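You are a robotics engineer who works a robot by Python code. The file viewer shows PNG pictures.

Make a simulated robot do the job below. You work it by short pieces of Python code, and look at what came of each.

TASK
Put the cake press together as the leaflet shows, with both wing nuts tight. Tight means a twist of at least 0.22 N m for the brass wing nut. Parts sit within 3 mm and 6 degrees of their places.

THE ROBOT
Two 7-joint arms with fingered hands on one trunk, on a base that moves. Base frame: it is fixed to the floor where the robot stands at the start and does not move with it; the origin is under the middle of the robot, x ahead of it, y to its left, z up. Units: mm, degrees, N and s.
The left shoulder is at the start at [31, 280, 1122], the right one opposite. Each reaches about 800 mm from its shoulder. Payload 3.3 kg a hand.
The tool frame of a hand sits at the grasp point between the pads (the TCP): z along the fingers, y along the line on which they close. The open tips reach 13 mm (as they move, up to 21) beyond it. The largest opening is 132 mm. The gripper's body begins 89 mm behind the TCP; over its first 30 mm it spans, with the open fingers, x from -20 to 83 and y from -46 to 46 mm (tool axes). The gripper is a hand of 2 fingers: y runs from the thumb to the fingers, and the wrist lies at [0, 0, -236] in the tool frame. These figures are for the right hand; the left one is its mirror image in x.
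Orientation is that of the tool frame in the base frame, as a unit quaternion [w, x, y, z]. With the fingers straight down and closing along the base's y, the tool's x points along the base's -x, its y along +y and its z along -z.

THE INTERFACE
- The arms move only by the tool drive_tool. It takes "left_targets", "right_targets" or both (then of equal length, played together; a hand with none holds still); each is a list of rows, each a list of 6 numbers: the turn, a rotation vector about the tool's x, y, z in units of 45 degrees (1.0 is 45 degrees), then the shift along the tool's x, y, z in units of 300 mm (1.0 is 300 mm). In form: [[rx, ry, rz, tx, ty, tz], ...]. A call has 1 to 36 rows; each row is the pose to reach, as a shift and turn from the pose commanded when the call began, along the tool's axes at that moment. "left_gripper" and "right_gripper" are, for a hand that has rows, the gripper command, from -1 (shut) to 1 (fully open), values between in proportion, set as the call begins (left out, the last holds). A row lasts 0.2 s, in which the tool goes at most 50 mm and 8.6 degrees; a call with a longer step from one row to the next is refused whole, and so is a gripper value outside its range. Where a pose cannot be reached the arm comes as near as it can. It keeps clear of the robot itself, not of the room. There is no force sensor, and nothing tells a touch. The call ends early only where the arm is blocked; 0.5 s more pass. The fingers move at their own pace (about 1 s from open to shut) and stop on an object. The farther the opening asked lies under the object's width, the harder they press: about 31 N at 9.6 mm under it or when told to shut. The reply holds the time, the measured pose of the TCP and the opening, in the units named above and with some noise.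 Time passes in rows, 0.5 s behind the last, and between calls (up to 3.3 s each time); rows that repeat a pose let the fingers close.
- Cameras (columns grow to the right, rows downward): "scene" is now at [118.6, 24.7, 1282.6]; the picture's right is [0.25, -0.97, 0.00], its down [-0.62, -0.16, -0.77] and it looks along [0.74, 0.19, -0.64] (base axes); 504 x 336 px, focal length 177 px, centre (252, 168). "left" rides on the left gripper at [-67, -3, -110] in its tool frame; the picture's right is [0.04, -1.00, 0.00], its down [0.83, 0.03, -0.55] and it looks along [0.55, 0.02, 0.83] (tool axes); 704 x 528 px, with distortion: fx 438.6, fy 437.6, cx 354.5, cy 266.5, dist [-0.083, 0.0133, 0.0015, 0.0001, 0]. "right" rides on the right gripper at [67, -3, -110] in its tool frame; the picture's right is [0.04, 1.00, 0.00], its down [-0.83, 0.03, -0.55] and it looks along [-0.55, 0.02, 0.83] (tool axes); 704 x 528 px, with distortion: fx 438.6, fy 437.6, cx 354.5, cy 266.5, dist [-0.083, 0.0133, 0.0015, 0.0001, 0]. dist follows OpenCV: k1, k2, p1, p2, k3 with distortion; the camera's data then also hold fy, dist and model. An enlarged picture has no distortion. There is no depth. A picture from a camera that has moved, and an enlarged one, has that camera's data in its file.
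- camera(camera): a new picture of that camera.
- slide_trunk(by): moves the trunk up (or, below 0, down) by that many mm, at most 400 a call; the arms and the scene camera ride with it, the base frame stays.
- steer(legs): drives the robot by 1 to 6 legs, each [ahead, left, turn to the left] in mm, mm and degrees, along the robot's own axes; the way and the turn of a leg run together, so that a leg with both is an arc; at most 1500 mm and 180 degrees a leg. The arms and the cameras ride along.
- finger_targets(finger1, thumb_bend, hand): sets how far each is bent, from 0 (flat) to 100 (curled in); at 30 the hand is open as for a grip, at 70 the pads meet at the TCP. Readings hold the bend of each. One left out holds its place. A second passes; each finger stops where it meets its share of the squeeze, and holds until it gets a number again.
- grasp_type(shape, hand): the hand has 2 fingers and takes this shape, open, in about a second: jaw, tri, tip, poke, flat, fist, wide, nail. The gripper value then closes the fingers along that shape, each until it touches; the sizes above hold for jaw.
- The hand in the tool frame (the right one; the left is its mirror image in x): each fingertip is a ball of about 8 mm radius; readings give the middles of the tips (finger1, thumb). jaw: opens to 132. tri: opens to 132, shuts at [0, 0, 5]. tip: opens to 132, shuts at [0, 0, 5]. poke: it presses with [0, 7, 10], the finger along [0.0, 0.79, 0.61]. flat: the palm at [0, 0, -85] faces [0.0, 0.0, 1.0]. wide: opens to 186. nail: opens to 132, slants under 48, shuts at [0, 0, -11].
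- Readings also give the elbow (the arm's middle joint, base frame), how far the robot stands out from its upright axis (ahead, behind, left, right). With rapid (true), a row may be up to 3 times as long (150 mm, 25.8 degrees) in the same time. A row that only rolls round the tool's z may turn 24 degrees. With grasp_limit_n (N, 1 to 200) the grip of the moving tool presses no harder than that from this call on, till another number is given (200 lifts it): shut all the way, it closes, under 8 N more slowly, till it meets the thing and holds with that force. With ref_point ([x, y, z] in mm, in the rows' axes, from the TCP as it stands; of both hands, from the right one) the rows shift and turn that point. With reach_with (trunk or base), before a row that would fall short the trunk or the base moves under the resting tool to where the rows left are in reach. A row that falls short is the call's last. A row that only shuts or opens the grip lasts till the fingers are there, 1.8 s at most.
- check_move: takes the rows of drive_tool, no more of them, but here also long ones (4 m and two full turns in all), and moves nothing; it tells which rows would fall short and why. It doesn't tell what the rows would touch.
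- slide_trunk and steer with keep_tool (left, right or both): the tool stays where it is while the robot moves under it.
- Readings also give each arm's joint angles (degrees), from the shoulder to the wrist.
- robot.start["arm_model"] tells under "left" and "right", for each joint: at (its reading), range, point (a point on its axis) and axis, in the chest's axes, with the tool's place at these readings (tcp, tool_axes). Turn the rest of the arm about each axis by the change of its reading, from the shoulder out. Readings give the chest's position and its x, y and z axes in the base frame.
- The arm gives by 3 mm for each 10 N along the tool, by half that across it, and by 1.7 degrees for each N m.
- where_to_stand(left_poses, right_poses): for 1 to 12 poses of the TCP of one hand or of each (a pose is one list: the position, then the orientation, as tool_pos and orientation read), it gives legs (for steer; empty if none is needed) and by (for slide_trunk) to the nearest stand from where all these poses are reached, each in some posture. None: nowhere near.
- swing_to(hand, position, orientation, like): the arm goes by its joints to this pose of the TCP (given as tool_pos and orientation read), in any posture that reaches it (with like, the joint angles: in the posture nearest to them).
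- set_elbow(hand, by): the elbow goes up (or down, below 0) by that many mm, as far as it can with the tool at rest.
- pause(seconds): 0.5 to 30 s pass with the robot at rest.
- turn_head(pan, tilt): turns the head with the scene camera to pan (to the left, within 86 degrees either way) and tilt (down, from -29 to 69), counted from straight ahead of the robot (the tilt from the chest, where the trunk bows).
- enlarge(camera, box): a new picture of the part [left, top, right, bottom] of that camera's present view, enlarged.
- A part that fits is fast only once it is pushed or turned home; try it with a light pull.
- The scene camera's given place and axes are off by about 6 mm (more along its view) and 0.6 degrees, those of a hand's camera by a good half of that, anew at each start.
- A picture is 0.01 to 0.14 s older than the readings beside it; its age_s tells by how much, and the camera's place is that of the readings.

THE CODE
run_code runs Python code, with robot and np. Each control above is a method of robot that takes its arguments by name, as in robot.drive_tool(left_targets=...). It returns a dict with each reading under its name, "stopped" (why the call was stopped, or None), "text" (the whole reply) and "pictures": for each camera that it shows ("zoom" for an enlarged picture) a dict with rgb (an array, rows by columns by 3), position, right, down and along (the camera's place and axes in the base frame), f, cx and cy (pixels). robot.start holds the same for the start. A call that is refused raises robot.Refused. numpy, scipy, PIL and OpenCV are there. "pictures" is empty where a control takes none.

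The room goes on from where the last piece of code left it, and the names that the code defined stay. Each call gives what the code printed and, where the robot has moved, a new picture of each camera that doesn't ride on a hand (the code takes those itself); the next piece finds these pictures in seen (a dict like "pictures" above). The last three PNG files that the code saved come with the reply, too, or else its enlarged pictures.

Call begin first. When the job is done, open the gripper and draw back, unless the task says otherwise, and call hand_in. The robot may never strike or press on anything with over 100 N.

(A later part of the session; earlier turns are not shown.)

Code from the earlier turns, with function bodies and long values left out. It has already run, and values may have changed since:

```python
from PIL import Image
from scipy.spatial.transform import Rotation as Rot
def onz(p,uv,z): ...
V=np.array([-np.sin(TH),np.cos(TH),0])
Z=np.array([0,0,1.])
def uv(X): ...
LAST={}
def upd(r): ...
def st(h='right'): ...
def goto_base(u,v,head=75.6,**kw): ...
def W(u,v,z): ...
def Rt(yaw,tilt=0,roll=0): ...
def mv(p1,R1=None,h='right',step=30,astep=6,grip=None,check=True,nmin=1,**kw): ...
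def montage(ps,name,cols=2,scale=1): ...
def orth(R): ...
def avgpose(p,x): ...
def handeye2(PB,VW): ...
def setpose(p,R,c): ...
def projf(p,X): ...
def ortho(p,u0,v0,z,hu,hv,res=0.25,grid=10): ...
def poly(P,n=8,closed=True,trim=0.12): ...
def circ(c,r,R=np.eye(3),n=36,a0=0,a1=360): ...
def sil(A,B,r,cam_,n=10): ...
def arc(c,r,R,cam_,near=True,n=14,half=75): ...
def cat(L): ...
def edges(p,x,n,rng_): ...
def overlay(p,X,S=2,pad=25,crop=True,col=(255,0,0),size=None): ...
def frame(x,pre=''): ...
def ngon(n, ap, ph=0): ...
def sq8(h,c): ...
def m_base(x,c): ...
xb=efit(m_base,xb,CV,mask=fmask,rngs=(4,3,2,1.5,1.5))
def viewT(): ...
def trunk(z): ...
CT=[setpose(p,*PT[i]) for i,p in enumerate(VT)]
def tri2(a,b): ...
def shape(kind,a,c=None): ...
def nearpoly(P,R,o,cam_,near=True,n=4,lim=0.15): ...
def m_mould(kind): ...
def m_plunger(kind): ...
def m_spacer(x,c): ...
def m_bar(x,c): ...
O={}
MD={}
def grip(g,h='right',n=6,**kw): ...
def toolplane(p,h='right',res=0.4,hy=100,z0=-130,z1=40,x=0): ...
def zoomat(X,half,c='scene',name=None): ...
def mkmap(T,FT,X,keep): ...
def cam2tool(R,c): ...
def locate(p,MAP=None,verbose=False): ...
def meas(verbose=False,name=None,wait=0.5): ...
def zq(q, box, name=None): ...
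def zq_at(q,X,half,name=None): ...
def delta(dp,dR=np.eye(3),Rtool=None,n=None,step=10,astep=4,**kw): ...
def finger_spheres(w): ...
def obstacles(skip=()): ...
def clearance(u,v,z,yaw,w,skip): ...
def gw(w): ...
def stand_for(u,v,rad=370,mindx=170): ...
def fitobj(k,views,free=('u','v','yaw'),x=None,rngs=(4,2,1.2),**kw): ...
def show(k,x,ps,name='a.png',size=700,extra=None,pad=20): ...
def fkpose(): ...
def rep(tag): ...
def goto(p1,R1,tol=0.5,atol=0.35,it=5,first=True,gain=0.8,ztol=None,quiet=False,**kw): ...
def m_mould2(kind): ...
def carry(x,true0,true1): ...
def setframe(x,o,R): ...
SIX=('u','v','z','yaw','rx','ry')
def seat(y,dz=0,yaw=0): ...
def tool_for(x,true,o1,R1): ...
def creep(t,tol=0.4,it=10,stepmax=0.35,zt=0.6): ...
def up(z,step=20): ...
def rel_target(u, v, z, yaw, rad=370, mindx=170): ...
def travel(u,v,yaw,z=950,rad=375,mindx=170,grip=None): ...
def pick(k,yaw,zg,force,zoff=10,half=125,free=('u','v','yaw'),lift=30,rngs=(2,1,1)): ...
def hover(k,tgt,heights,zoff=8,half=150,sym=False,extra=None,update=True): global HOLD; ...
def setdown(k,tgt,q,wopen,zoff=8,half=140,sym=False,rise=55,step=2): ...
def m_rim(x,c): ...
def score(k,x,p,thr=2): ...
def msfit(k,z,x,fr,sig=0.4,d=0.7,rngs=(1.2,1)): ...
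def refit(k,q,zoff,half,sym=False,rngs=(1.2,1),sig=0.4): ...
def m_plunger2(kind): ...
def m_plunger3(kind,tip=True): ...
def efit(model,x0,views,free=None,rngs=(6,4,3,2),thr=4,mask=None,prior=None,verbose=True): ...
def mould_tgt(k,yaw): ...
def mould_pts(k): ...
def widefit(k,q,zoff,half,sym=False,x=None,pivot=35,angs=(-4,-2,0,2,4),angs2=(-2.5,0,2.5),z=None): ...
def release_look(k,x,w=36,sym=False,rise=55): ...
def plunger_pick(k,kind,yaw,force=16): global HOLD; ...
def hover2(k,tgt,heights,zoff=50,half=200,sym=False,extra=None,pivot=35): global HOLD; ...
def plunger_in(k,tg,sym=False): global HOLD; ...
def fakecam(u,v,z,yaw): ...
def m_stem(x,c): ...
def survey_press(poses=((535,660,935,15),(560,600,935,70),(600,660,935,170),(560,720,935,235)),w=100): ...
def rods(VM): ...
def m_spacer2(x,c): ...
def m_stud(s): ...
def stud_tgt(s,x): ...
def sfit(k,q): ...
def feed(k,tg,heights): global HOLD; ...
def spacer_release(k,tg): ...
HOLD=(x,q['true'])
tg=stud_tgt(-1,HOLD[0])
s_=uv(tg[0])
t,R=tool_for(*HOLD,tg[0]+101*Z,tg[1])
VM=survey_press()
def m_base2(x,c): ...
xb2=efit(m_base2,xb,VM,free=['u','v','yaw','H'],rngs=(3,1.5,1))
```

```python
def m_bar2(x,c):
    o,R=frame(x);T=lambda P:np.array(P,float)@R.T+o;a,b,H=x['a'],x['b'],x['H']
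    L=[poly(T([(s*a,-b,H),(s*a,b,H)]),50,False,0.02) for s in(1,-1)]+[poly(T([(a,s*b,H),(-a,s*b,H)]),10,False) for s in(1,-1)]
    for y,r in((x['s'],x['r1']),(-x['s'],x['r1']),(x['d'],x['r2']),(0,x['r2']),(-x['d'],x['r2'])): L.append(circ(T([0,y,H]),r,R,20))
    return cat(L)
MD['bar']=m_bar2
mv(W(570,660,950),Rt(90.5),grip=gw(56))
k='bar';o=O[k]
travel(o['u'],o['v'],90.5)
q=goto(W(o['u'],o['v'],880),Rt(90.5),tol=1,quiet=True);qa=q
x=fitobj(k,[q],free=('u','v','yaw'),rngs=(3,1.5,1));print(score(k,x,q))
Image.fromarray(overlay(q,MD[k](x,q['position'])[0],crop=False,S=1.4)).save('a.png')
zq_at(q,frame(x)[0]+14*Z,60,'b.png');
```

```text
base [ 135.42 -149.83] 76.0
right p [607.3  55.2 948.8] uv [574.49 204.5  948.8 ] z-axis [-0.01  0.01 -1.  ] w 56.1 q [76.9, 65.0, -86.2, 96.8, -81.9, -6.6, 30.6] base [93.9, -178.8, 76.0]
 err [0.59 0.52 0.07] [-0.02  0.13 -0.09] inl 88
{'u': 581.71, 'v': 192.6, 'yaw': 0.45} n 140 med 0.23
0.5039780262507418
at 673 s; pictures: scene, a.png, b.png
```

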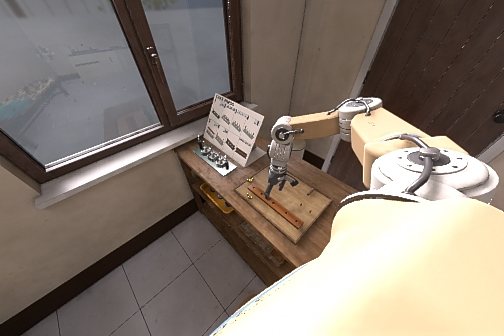

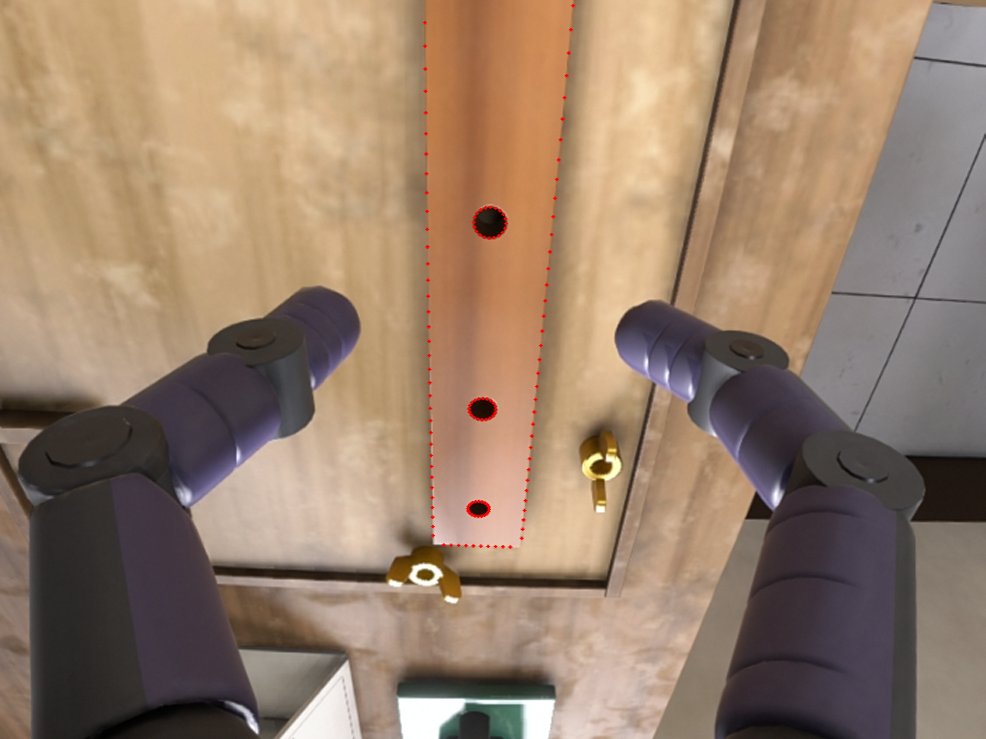

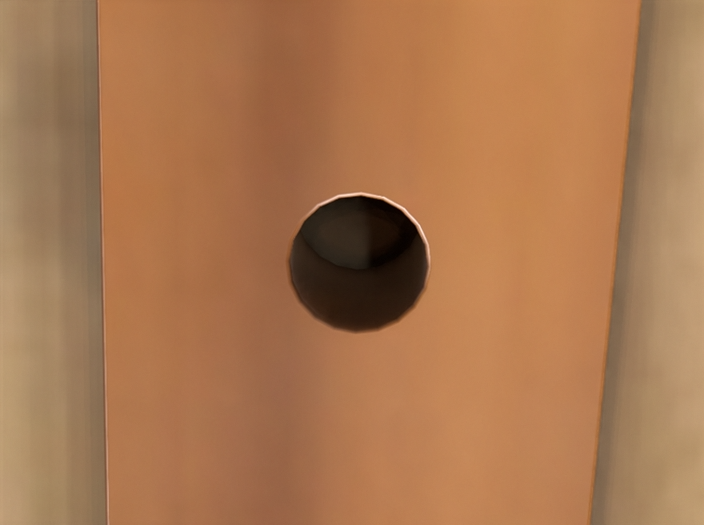

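```python
O['bar']=x;o=x
q=goto(W(o['u'],o['v'],820),Rt(90.45),tol=0.8,step=15,quiet=True)
q=creep(W(o['u'],o['v'],804.5),tol=0.5)
def barviews(q,x):
    o,R=frame(x);return [q,zq_at(q,o+14*R[:,2],110),zq_at(q,o+14*R[:,2]+110*R[:,1],75)]
def barfit(q,x=None,free=SIX,rngs=(5,3,1.5,1,1),name=None,extra=None):
    x=x or carry(*HOLD,q['true']);vs=barviews(q,x)
    x=efit(MD['bar'],x,vs[:1],free=list(free),rngs=rngs[:3],thr=4,verbose=False,prior={f:(x.get(f,0),1.5) for f in('rx','ry') if f in free})
    x=efit(MD['bar'],x,vs,free=list(free),rngs=rngs[2:],thr=3,prior={f:(x.get(f,0),1) for f in('rx','ry') if f in free})
    o,R=frame(x);print('  ends (bottom) near',uv(o-128.25*R[:,1]),'far',uv(o+128.25*R[:,1]))
    if name:
        X=MD['bar'](x,q['position'])[0]
        if extra is not None: X=np.r_[X,extra]
        montage([overlay(p,X,crop=False,S=1) for p in(vs[0],vs[2])],name)
    return x
xa=barfit(q,x=o)
print(grip(-1,grasp_limit_n=25,n=7))
q1=meas();x1=barfit(q1,x=xa)
delta(6*Z,step=2);delta(20*Z,step=5)
q=meas();HOLD=(x1,q1['true']);x=barfit(q,name='a.png');HOLD=(x,q['true']);print(LAST['right_fingertips'],LAST['right_width'])
```

```text
err [ 0.14 -0.26 -0.25] [ 0.32  0.01 -0.2 ] inl 31
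 creep 9 [ 0.72 -0.2   0.13]
{'u': 581.6, 'v': 193.3, 'z': 789.43, 'yaw': 0.43, 'rx': 0.05, 'ry': -0.08} n 161 med 0.23
  ends (bottom) near [582.56  65.06 789.33] far [580.63 321.55 789.54]
(35.3, [[-0.2, 25.4, 4.7], [-0.2, -24.3, 3.3]], [60.0, 60.0])
{'u': 580.94, 'v': 193.46, 'z': 789.74, 'yaw': 0.48, 'rx': 0.02, 'ry': -0.83} n 217 med 0.28
  ends (bottom) near [582.01  65.21 789.7 ] far [579.87 321.71 789.79]
{'u': 580.35, 'v': 194.12, 'z': 816.32, 'yaw': 0.5, 'rx': -0.06, 'ry': -0.78} n 216 med 0.28
  ends (bottom) near [581.48  65.88 816.44] far [579.23 322.37 816.19]
[[-0.2, 25.4, 4.7], [-0.2, -24.3, 3.3]] 35.3
at 692 s; pictures: scene, a.png
```

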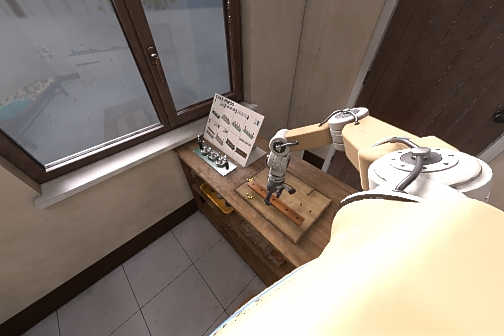

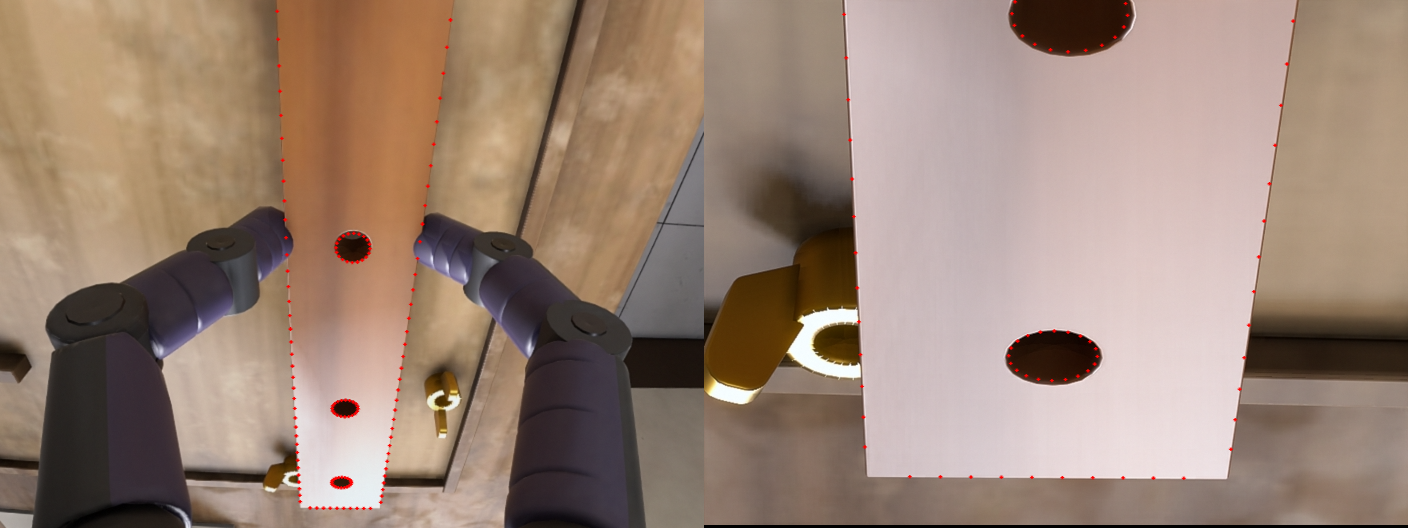

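```python
x=dict(HOLD[0],s=128.25,d=74.15,b=152.25,r1=4.9,r2=5.4,a=20)
vs=barviews(q,x);vs.append(zq_at(q,frame(x)[0]+14*Z+74*V,60));vs.append(zq_at(q,frame(x)[0]+14*Z-40*V,110))
x=efit(MD['bar'],x,vs,free=list(SIX)+['a','r1','r2'],rngs=(2,1.5,1,1),thr=3)
HOLD=(x,q['true']);print('in hand',(frame(x)[0]-q['true'][0])@q['true'][1])
montage([overlay(p,MD['bar'](x,q['position'])[0],crop=False,S=1) for p in vs[1:]],'a.png')
print('rest in hand',(frame(O['bar'])[0]-q1['true'][0])@q1['true'][1],q1['inl'])
```

```text
{'u': 580.35, 'v': 193.08, 'z': 817.47, 'yaw': 0.5, 'rx': -0.27, 'ry': -0.9, 'a': 19.79, 'r1': 4.94, 'r2': 5.51} n 296 med 0.22
in hand [-0.44  0.75 13.47]
rest in hand [-0.55 -0.06 13.97] 25
at 692 s; pictures: a.png
```

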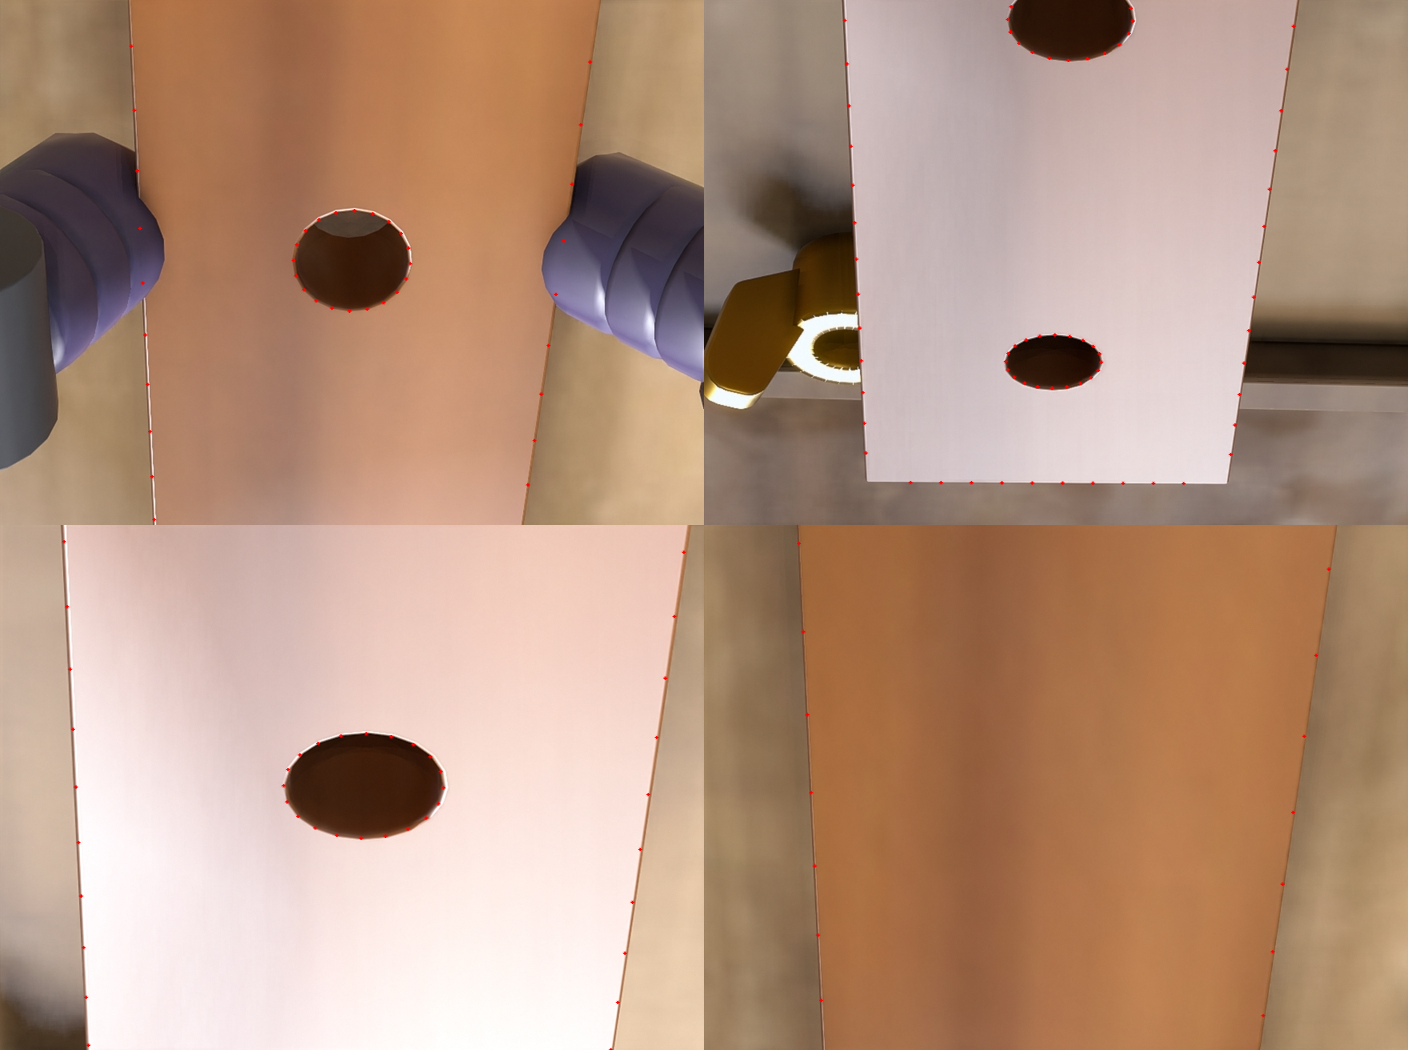

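```python
xb.update(u=573.1,v=653.75,yaw=1.07)
up(945,step=12);mv(W(573,200,945),Rt(91));
vb=uv(np.r_[LAST['robot x, y, heading'][:2],0])[1];goto_base(135,vb+654-200);st()
tg=seat(0)
def studpts(c): return np.r_[m_stud(1)(xb,c)[0],np.concatenate([m_stem(O[k],c)[0] for k in('ps','pr')])]
q=meas(True);x=barfit(q);HOLD=(x,q['true'])
t,R=tool_for(*HOLD,tg[0]+122*Z,tg[1]);q=goto(t,R,tol=0.8,atol=0.25,quiet=True,step=10)
x=barfit(q,name='a.png',extra=studpts(q['position']));HOLD=(x,q['true']);print(LAST['right_fingertips'],LAST['right_width'])
print('studs',uv(seat(-128.3,97)[0]),uv(seat(128.3,97)[0]))
upd(robot.turn_head(pan=-40,tilt=55));zoomat(W(573,654,890),50,name='b.png');
```

```text
base [135.37 308.76] 75.5
right p [720.  487.5 945.5] uv [576.14 651.24 945.5 ] z-axis [ 0. -0. -1.] w 35.3 q [85.7, 64.9, -98.6, 99.8, -77.6, -4.4, 34.5] base [207.9, 265.4, 75.5]
loc 281 / 314 [-0.03  0.05 -0.02 -0.45  0.57 -0.01]
{'u': 575.94, 'v': 652.1, 'z': 931.97, 'yaw': -0.16, 'rx': 0.01, 'ry': 0.03} n 244 med 0.26
  ends (bottom) near [575.59 523.85 931.96] far [576.3  780.35 931.98]
 err [-0.03  0.21  0.22] [ 0.07 -0.02 -0.23] inl 270
{'u': 573.13, 'v': 653.51, 'z': 914.33, 'yaw': 1.3, 'rx': -0.08, 'ry': -0.01} n 245 med 0.31
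  ends (bottom) near [576.03 525.29 914.52] far [570.23 781.73 914.14]
[[-1.2, 24.5, 4.4], [-0.9, -24.5, 4.0]] 35.3
studs [575.5  525.47 889.54] [570.7  782.03 889.54]
at 704 s; pictures: scene, a.png, b.png
```

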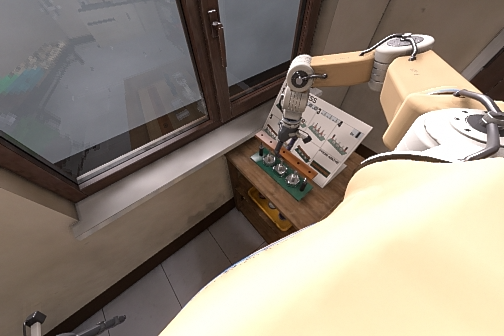

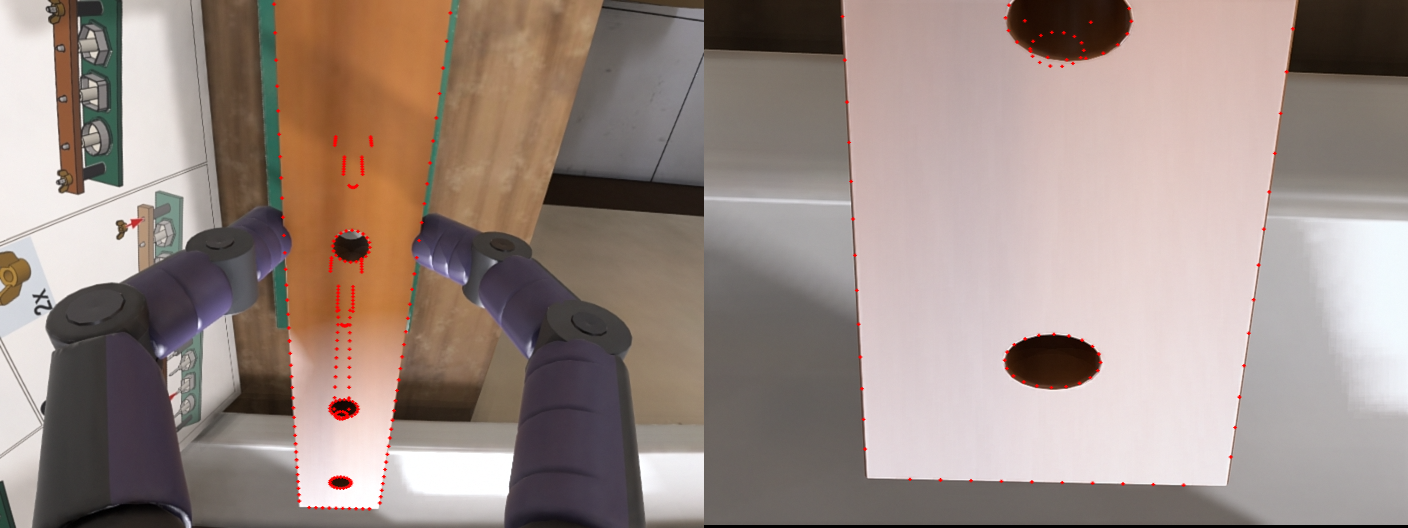

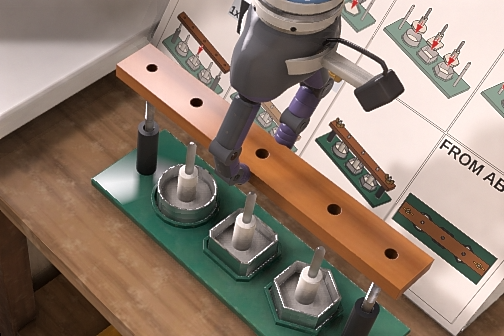

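```python
def bar_err(x):
    o,R=frame(x);return uv(seat(-128.25)[0]-(o-128.25*R[:,1]))[:2],uv(seat(128.25)[0]-(o+128.25*R[:,1]))[:2]
def bar_trim(h,tol=0.45,it=12):
    global HOLD
    for i in range(it):
        q=meas();x=barfit(q,rngs=(3,2,1.5,1,1));HOLD=(x,q['true']);a,b=bar_err(x);print('  err',a,b)
        if max(np.linalg.norm(a),np.linalg.norm(b))<tol and abs(x['z']-tg[0][2]-h)<1 and abs(x['rx'])<0.35: break
        t,R=tool_for(*HOLD,tg[0]+h*Z,tg[1]);t0,R0=q['true']
        rv=Rot.from_matrix(R@R0.T).as_rotvec();rv-=(rv@V)*V
        delta((t-t0)*0.5,Rot.from_rotvec(rv*0.5).as_matrix(),R0)
    return q
t,R=tool_for(*HOLD,tg[0]+100.5*Z,tg[1]);delta(t-q['true'][0],step=4)
q=bar_trim(100.5)
zoomat(W(573,654,890),45,name='b.png');
```

```text
{'u': 573.76, 'v': 653.73, 'z': 892.78, 'yaw': 1.32, 'rx': -0.15, 'ry': -0.04} n 244 med 0.23
  ends (bottom) near [576.71 525.51 893.12] far [570.82 781.94 892.45]
  err [-1.21  0.01] [-0.11  0.03]
{'u': 572.91, 'v': 653.72, 'z': 892.08, 'yaw': 1.32, 'rx': -0.14, 'ry': 0.08} n 243 med 0.21
  ends (bottom) near [575.85 525.5  892.4 ] far [569.96 781.93 891.76]
  err [-0.36  0.02] [0.74 0.04]
{'u': 572.83, 'v': 653.96, 'z': 893.42, 'yaw': 0.79, 'rx': 0.29, 'ry': -0.36} n 244 med 0.27
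  ends (bottom) near [574.6  525.72 892.78] far [571.05 782.2  894.06]
  err [ 0.89 -0.2 ] [-0.35 -0.22]
{'u': 573.39, 'v': 653.63, 'z': 893.61, 'yaw': 0.79, 'rx': 0.15, 'ry': -0.35} n 245 med 0.3
  ends (bottom) near [575.17 525.4  893.27] far [571.61 781.87 893.95]
  err [0.32 0.13] [-0.91  0.11]
{'u': 573.13, 'v': 654.16, 'z': 892.67, 'yaw': 1.31, 'rx': 0.08, 'ry': -0.34} n 246 med 0.23
  ends (bottom) near [576.05 525.94 892.48] far [570.2  782.38 892.86]
  err [-0.56 -0.42] [ 0.51 -0.4 ]
{'u': 573.18, 'v': 654.18, 'z': 892.69, 'yaw': 1.29, 'rx': 0.1, 'ry': -0.35} n 245 med 0.23
  ends (bottom) near [576.08 525.96 892.47] far [570.29 782.39 892.91]
  err [-0.59 -0.44] [ 0.42 -0.42]
{'u': 573.85, 'v': 653.81, 'z': 892.78, 'yaw': 0.78, 'rx': 0.04, 'ry': -0.26} n 245 med 0.23
  ends (bottom) near [575.6  525.57 892.69] far [572.09 782.05 892.87]
  err [-0.11 -0.05] [-1.39 -0.07]
{'u': 573.23, 'v': 653.47, 'z': 892.93, 'yaw': 0.82, 'rx': 0.03, 'ry': -0.13} n 245 med 0.2
  ends (bottom) near [575.06 525.24 892.86] far [571.39 781.71 893.  ]
  err [0.43 0.29] [-0.69  0.27]
{'u': 572.95, 'v': 653.75, 'z': 893.17, 'yaw': 1.34, 'rx': -0.03, 'ry': -0.18} n 244 med 0.23
  ends (bottom) near [575.94 525.53 893.23] far [569.96 781.97 893.11]
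  err [-0.44 -0.01] [0.74 0.01]
{'u': 573.0, 'v': 653.72, 'z': 893.13, 'yaw': 1.33, 'rx': -0.03, 'ry': -0.2} n 243 med 0.23
  ends (bottom) near [575.97 525.5  893.19] far [570.03 781.93 893.08]
  err [-0.48  0.02] [0.67 0.05]
{'u': 572.77, 'v': 654.03, 'z': 892.25, 'yaw': 0.82, 'rx': -0.07, 'ry': -0.15} n 244 med 0.23
  ends (bottom) near [574.6  525.8  892.42] far [570.93 782.27 892.08]
  err [ 0.89 -0.27] [-0.22 -0.29]
{'u': 573.39, 'v': 653.77, 'z': 893.44, 'yaw': 0.8, 'rx': -0.07, 'ry': -0.12} n 244 med 0.21
  ends (bottom) near [575.17 525.54 893.59] far [571.6  782.01 893.3 ]
  err [ 0.32 -0.01] [-0.89 -0.03]
at 717 s; pictures: scene, b.png
```

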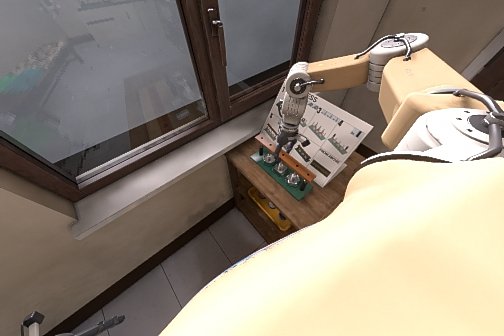

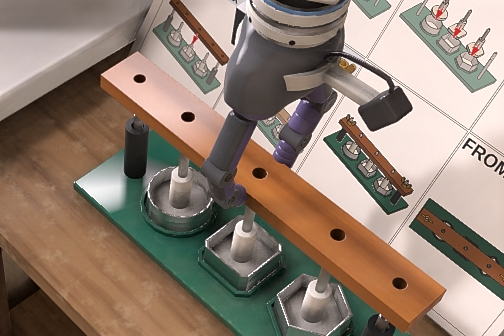

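```python
def bar_down(h,step=1.5,gain=0.5):
    global HOLD
    x=HOLD[0];e=tg[0]-frame(x)[0]
    delta(np.r_[e[:2]*gain,tg[0][2]+h-x['z']],step=step)
    q=meas();xp=carry(*HOLD,q['true']);x=barfit(q,name='a.png');HOLD=(x,q['true'])
    print('slip',round(x['z']-xp['z'],2),'err',*bar_err(x),LAST['right_fingertips'],LAST['right_width'])
    zoomat(W(573,654,865),48,name='b.png');return q
q=bar_down(91)
```

```text
{'u': 573.81, 'v': 653.7, 'z': 883.66, 'yaw': 1.1, 'rx': -0.24, 'ry': -0.04} n 244 med 0.21
  ends (bottom) near [576.27 525.47 884.19] far [571.34 781.92 883.12]
slip -0.13 err [-0.78  0.05] [-0.64  0.06] [[-1.2, 24.5, 4.4], [-0.9, -24.5, 4.0]] 35.3
at 719 s; pictures: scene, a.png, b.png
```

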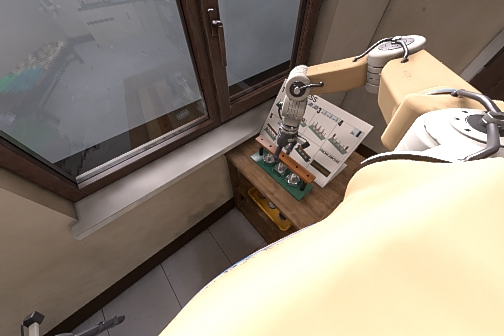

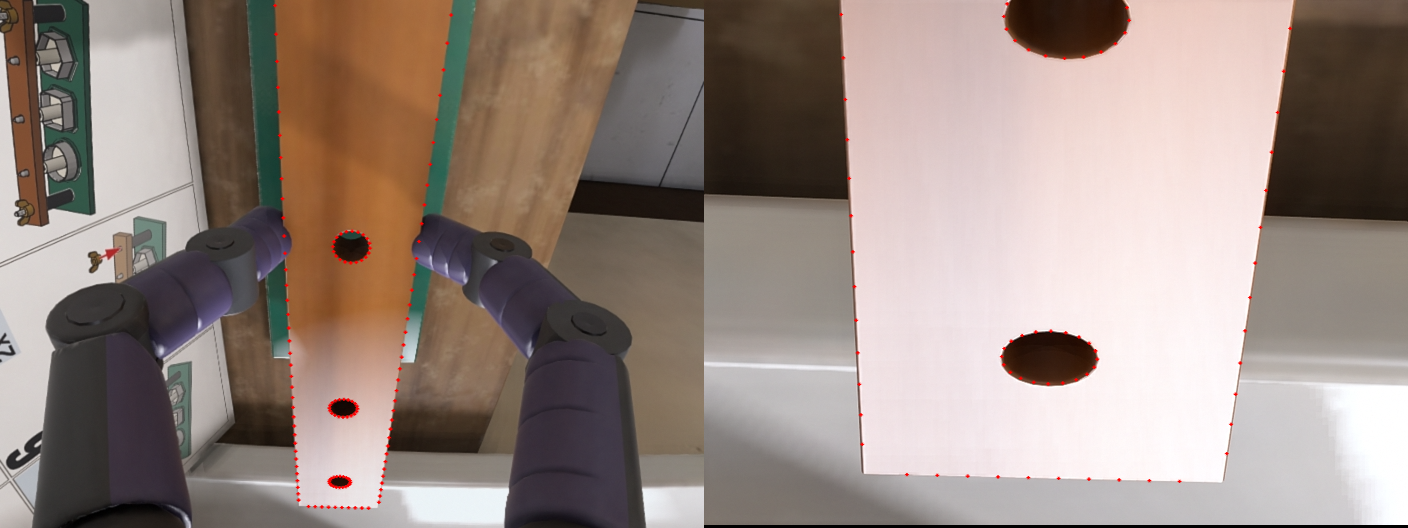

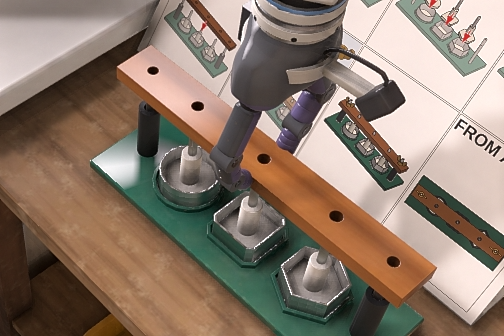

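```python
q=bar_down(81,gain=0.7)
if abs(HOLD[0]['rx'])<0.8 and abs(HOLD[0]['z']-873.5)<1.5: q=bar_down(72)
```

```text
{'u': 572.5, 'v': 653.23, 'z': 873.65, 'yaw': 1.3, 'rx': -0.17, 'ry': -0.03} n 238 med 0.22
  ends (bottom) near [575.41 525.02 874.03] far [569.59 781.45 873.27]
slip 0.17 err [0.08 0.5 ] [1.11 0.53] [[-1.2, 24.5, 4.4], [-0.9, -24.5, 4.0]] 35.3
{'u': 573.31, 'v': 654.03, 'z': 863.71, 'yaw': 1.27, 'rx': -1.25, 'ry': -0.02} n 239 med 0.25
  ends (bottom) near [576.15 525.84 866.51] far [570.46 782.22 860.91]
slip -0.18 err [-0.66 -0.32] [ 0.25 -0.24] [[-1.2, 24.5, 4.4], [-0.9, -24.5, 4.0]] 35.3
at 723 s; pictures: scene, a.png, b.png
```

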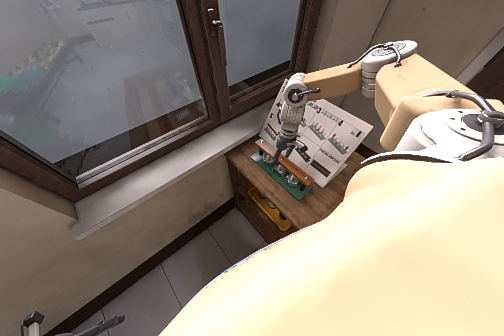

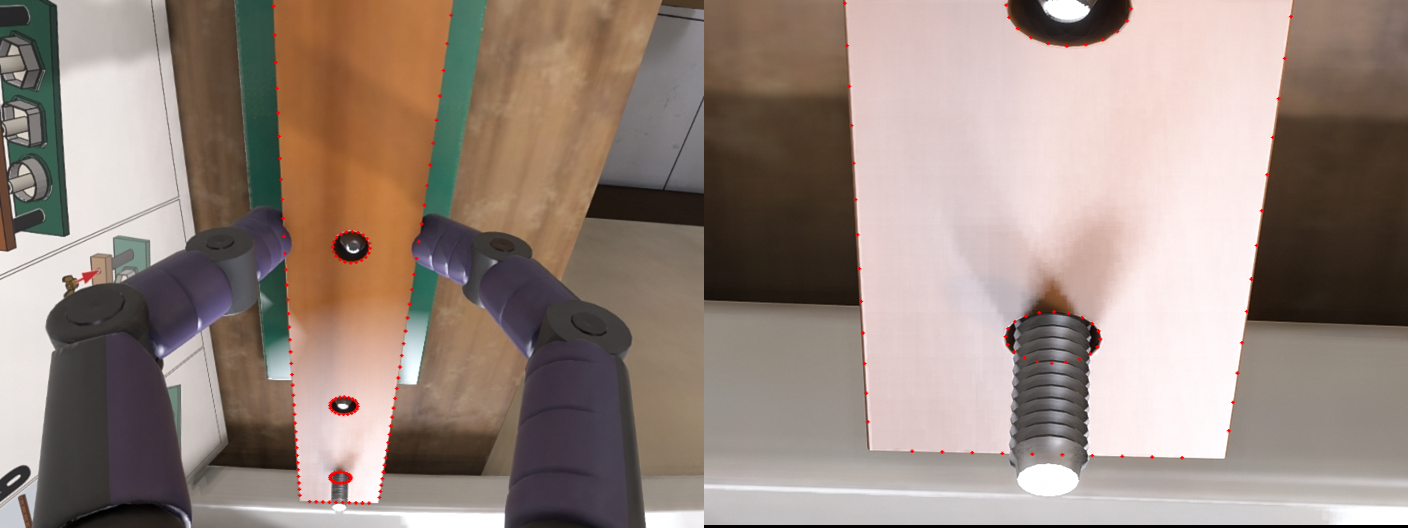

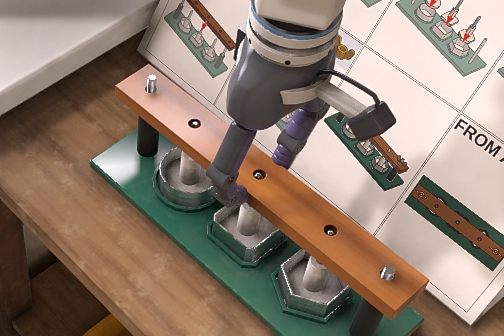

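```python
q=bar_down(65,gain=0.6)
if abs(HOLD[0]['rx'])<2.5: q=bar_down(58.7,step=1)
```

```text
{'u': 572.74, 'v': 653.68, 'z': 858.32, 'yaw': 1.3, 'rx': -2.73, 'ry': 0.09} n 236 med 0.24
  ends (bottom) near [575.64 525.61 864.42] far [569.83 781.75 852.22]
slip 0.01 err [-0.15 -0.09] [0.87 0.22] [[-1.2, 24.5, 4.4], [-0.9, -24.5, 4.0]] 35.3
at 725 s; pictures: scene, a.png, b.png
```

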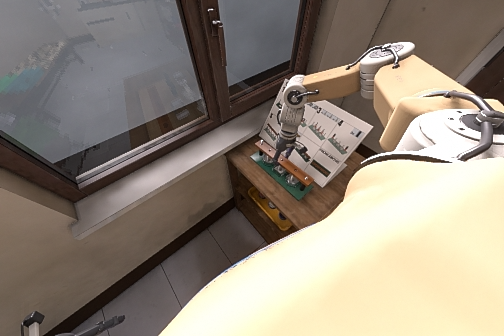

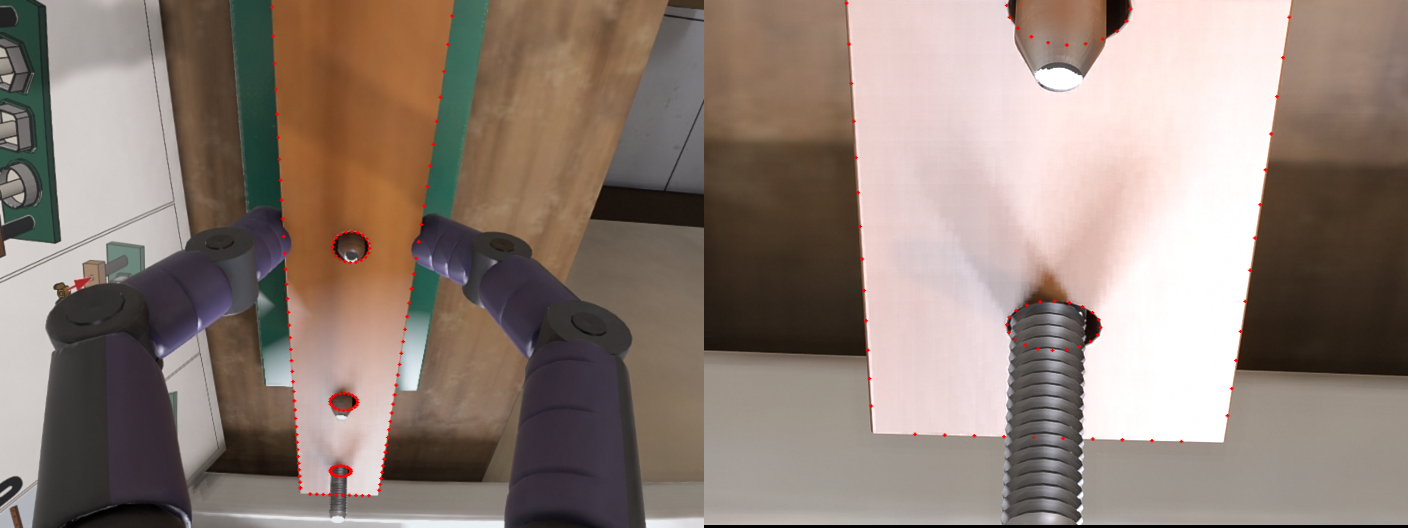

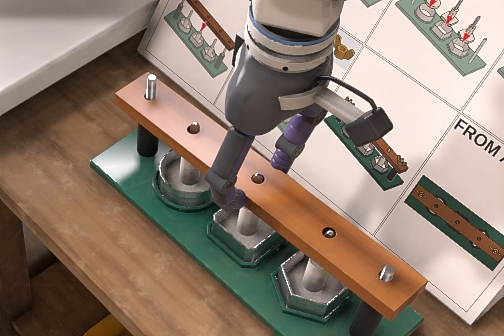

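```python
q=bar_down(62.8,step=0.75,gain=0.4)
```

```text
{'u': 572.7, 'v': 653.71, 'z': 854.76, 'yaw': 1.55, 'rx': -1.44, 'ry': 0.9} n 174 med 0.23
  ends (bottom) near [576.22 525.55 857.98] far [569.18 781.87 851.55]
slip -0.43 err [-0.73 -0.02] [1.52 0.11] [[-1.2, 24.5, 4.4], [-0.9, -24.5, 4.0]] 35.2
at 726 s; pictures: scene, a.png, b.png
```

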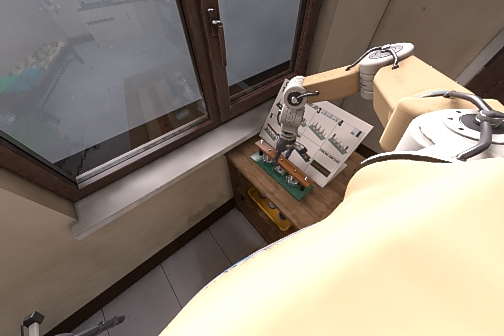

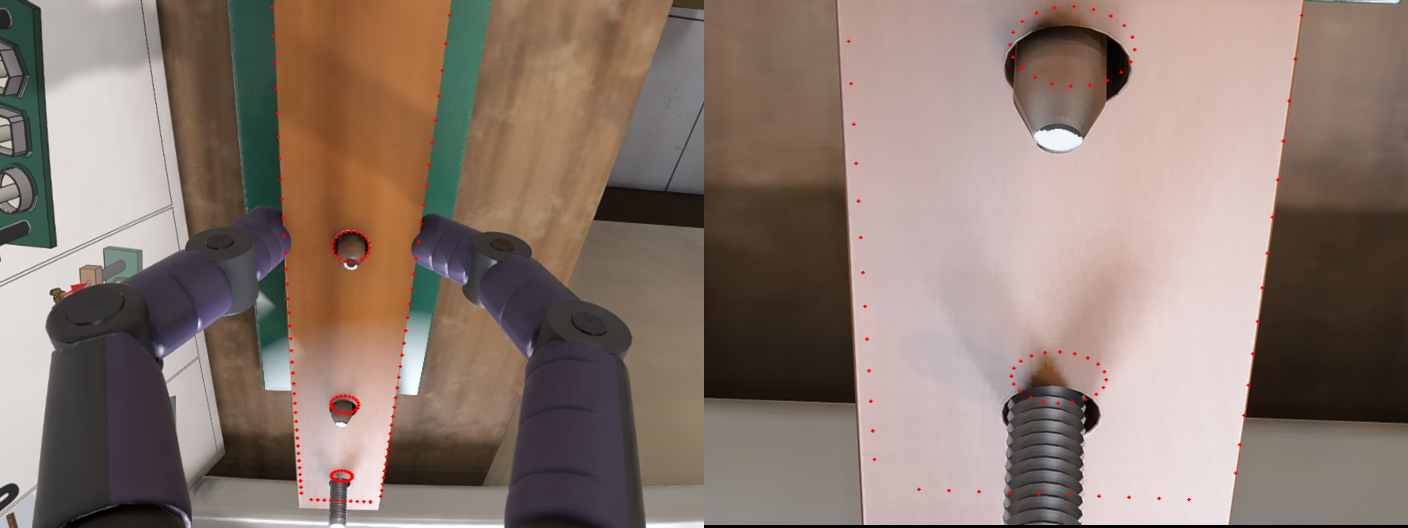

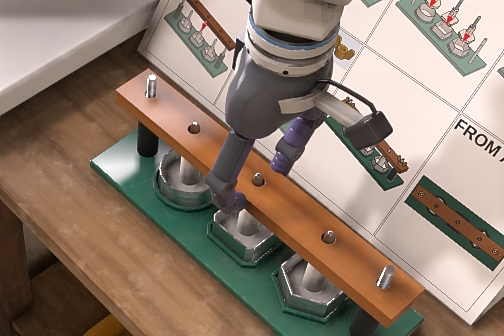

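```python
x=barfit(q,x=dict(HOLD[0],rx=0,ry=0,yaw=1.2));HOLD=(x,q['true'])
q=bar_down(58.6,step=0.75,gain=0.4)
if abs(HOLD[0]['rx'])<0.6 and HOLD[0]['z']<852.6:
    print(grip(gw(60)));delta(10*Z,step=5);delta(60*Z,step=15)
    VM=survey_press(((535,660,945,15),(560,600,945,70),(600,660,945,170),(560,720,945,235)))
    x=efit(MD['bar'],HOLD[0],VM,free=list(SIX),rngs=(3,1.5,1));O['bar']=x;print(bar_err(x))
    xb2=efit(m_base2,xb,VM,free=['u','v','yaw','H'],rngs=(3,1.5,1))
    montage(VM,'a.png')
```

```text
{'u': 572.93, 'v': 653.85, 'z': 855.28, 'yaw': 1.28, 'rx': 0.08, 'ry': 0.12} n 238 med 0.23
  ends (bottom) near [575.78 525.63 855.09] far [570.07 782.07 855.46]
{'u': 572.76, 'v': 654.12, 'z': 852.15, 'yaw': 1.26, 'rx': -0.19, 'ry': 0.04} n 231 med 0.23
  ends (bottom) near [575.58 525.9  852.59] far [569.94 782.34 851.72]
slip 0.53 err [-0.08 -0.38] [ 0.77 -0.36] [[-1.2, 24.5, 4.4], [-0.9, -24.5, 4.0]] 35.3
(59.8, [[0.0, 37.4, 4.9], [-1.2, -38.7, 5.9]], [52.0, 52.0])
{'u': 572.8, 'v': 654.46, 'z': 851.57, 'yaw': 1.25, 'rx': -0.01, 'ry': -0.17} n 694 med 0.26
(array([-0.09, -0.71]), array([ 0.69, -0.7 ]))
{'u': 573.15, 'v': 653.69, 'yaw': 1.04, 'H': 97.15} n 278 med 0.29
at 746 s; pictures: scene, b.png, a.png
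```

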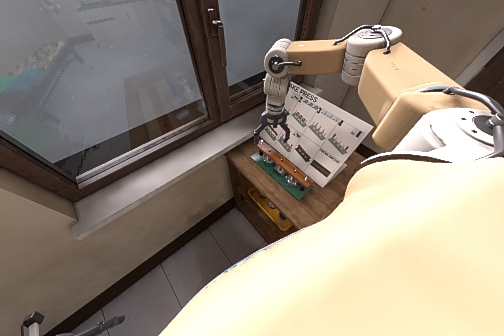

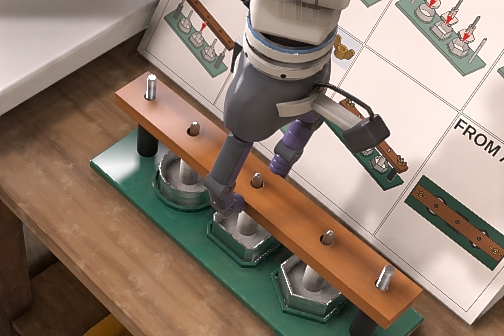

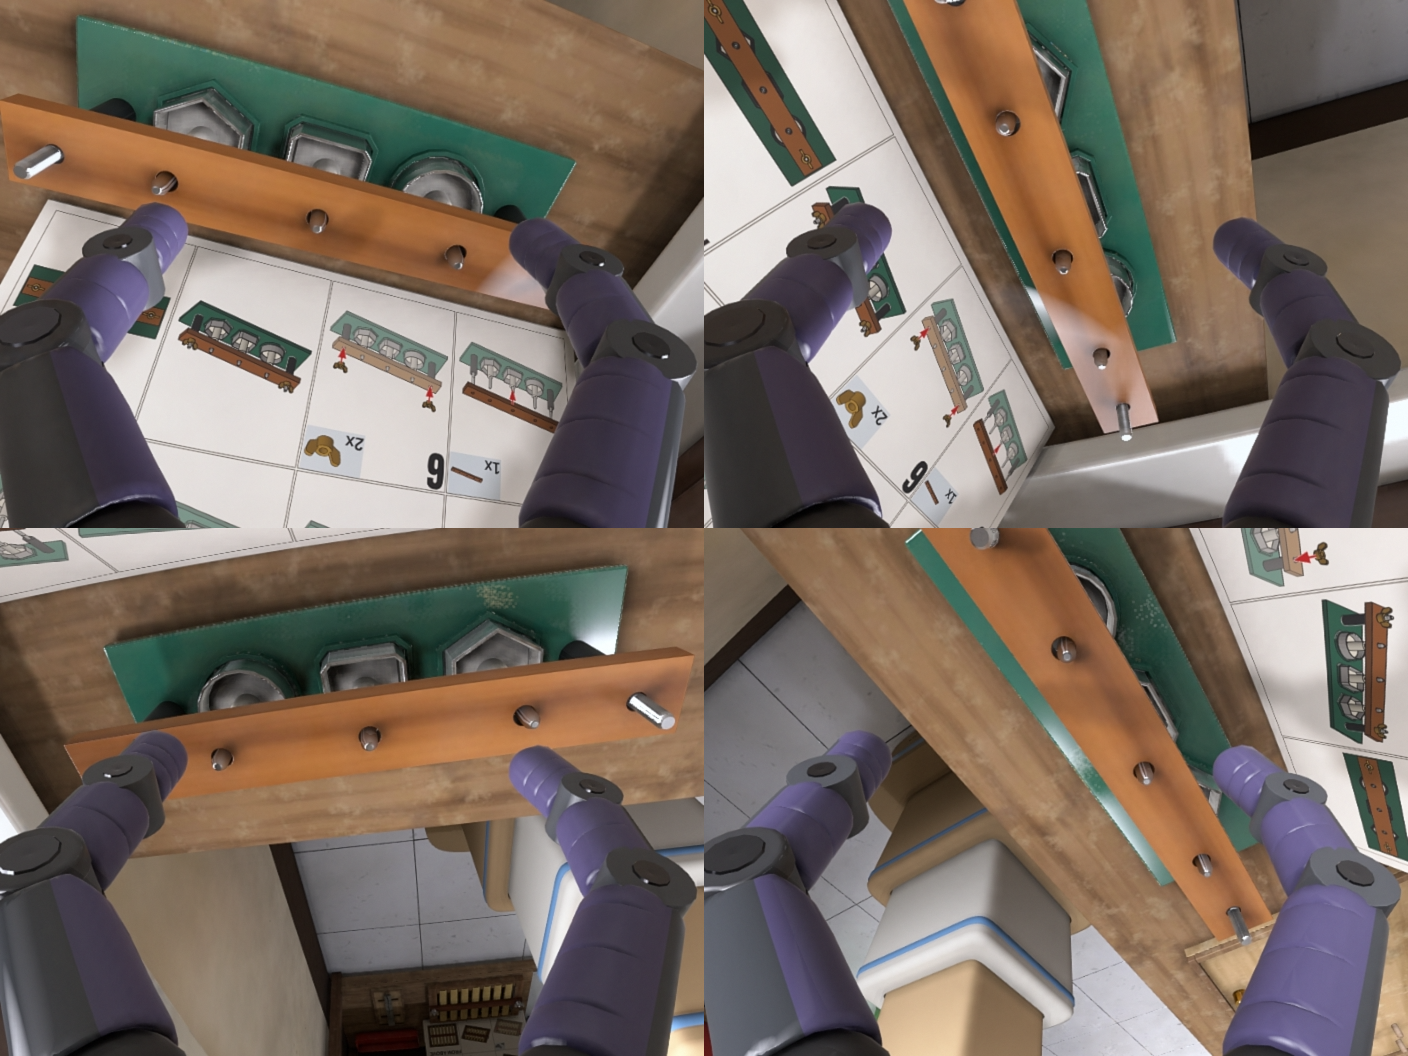

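```python
mv(W(560,660,950),Rt(90),grip=gw(60))
travel(560,320,90)
NV=[]
n1=uv(onz(CT[1],(448,180),800));n2=np.array([604.8,371.3,800]);print(n1)
for (u,v,z,yaw) in [(560,315,860,90),(575,345,860,10),(555,345,860,180)]:
    mv(W(u,v,z),Rt(yaw));q=meas()
    NV.append((q,zq_at(q,W(*n1),60),zq_at(q,W(*n2),60)))
montage([p for t in NV for p in t[1:]],'a.png',cols=2)
```

```text
base [133.99 -36.11] 74.8
right p [622.6 171.  949.5] uv [560.51 320.46 949.5 ] z-axis [ 0.   -0.01 -1.  ] w 60.1 q [80.6, 61.1, -88.9, 96.9, -83.4, -5.6, 35.2] base [120.8, -68.3, 74.8]
[529.86 295.8  800.  ]
at 767 s; pictures: scene, a.png
```

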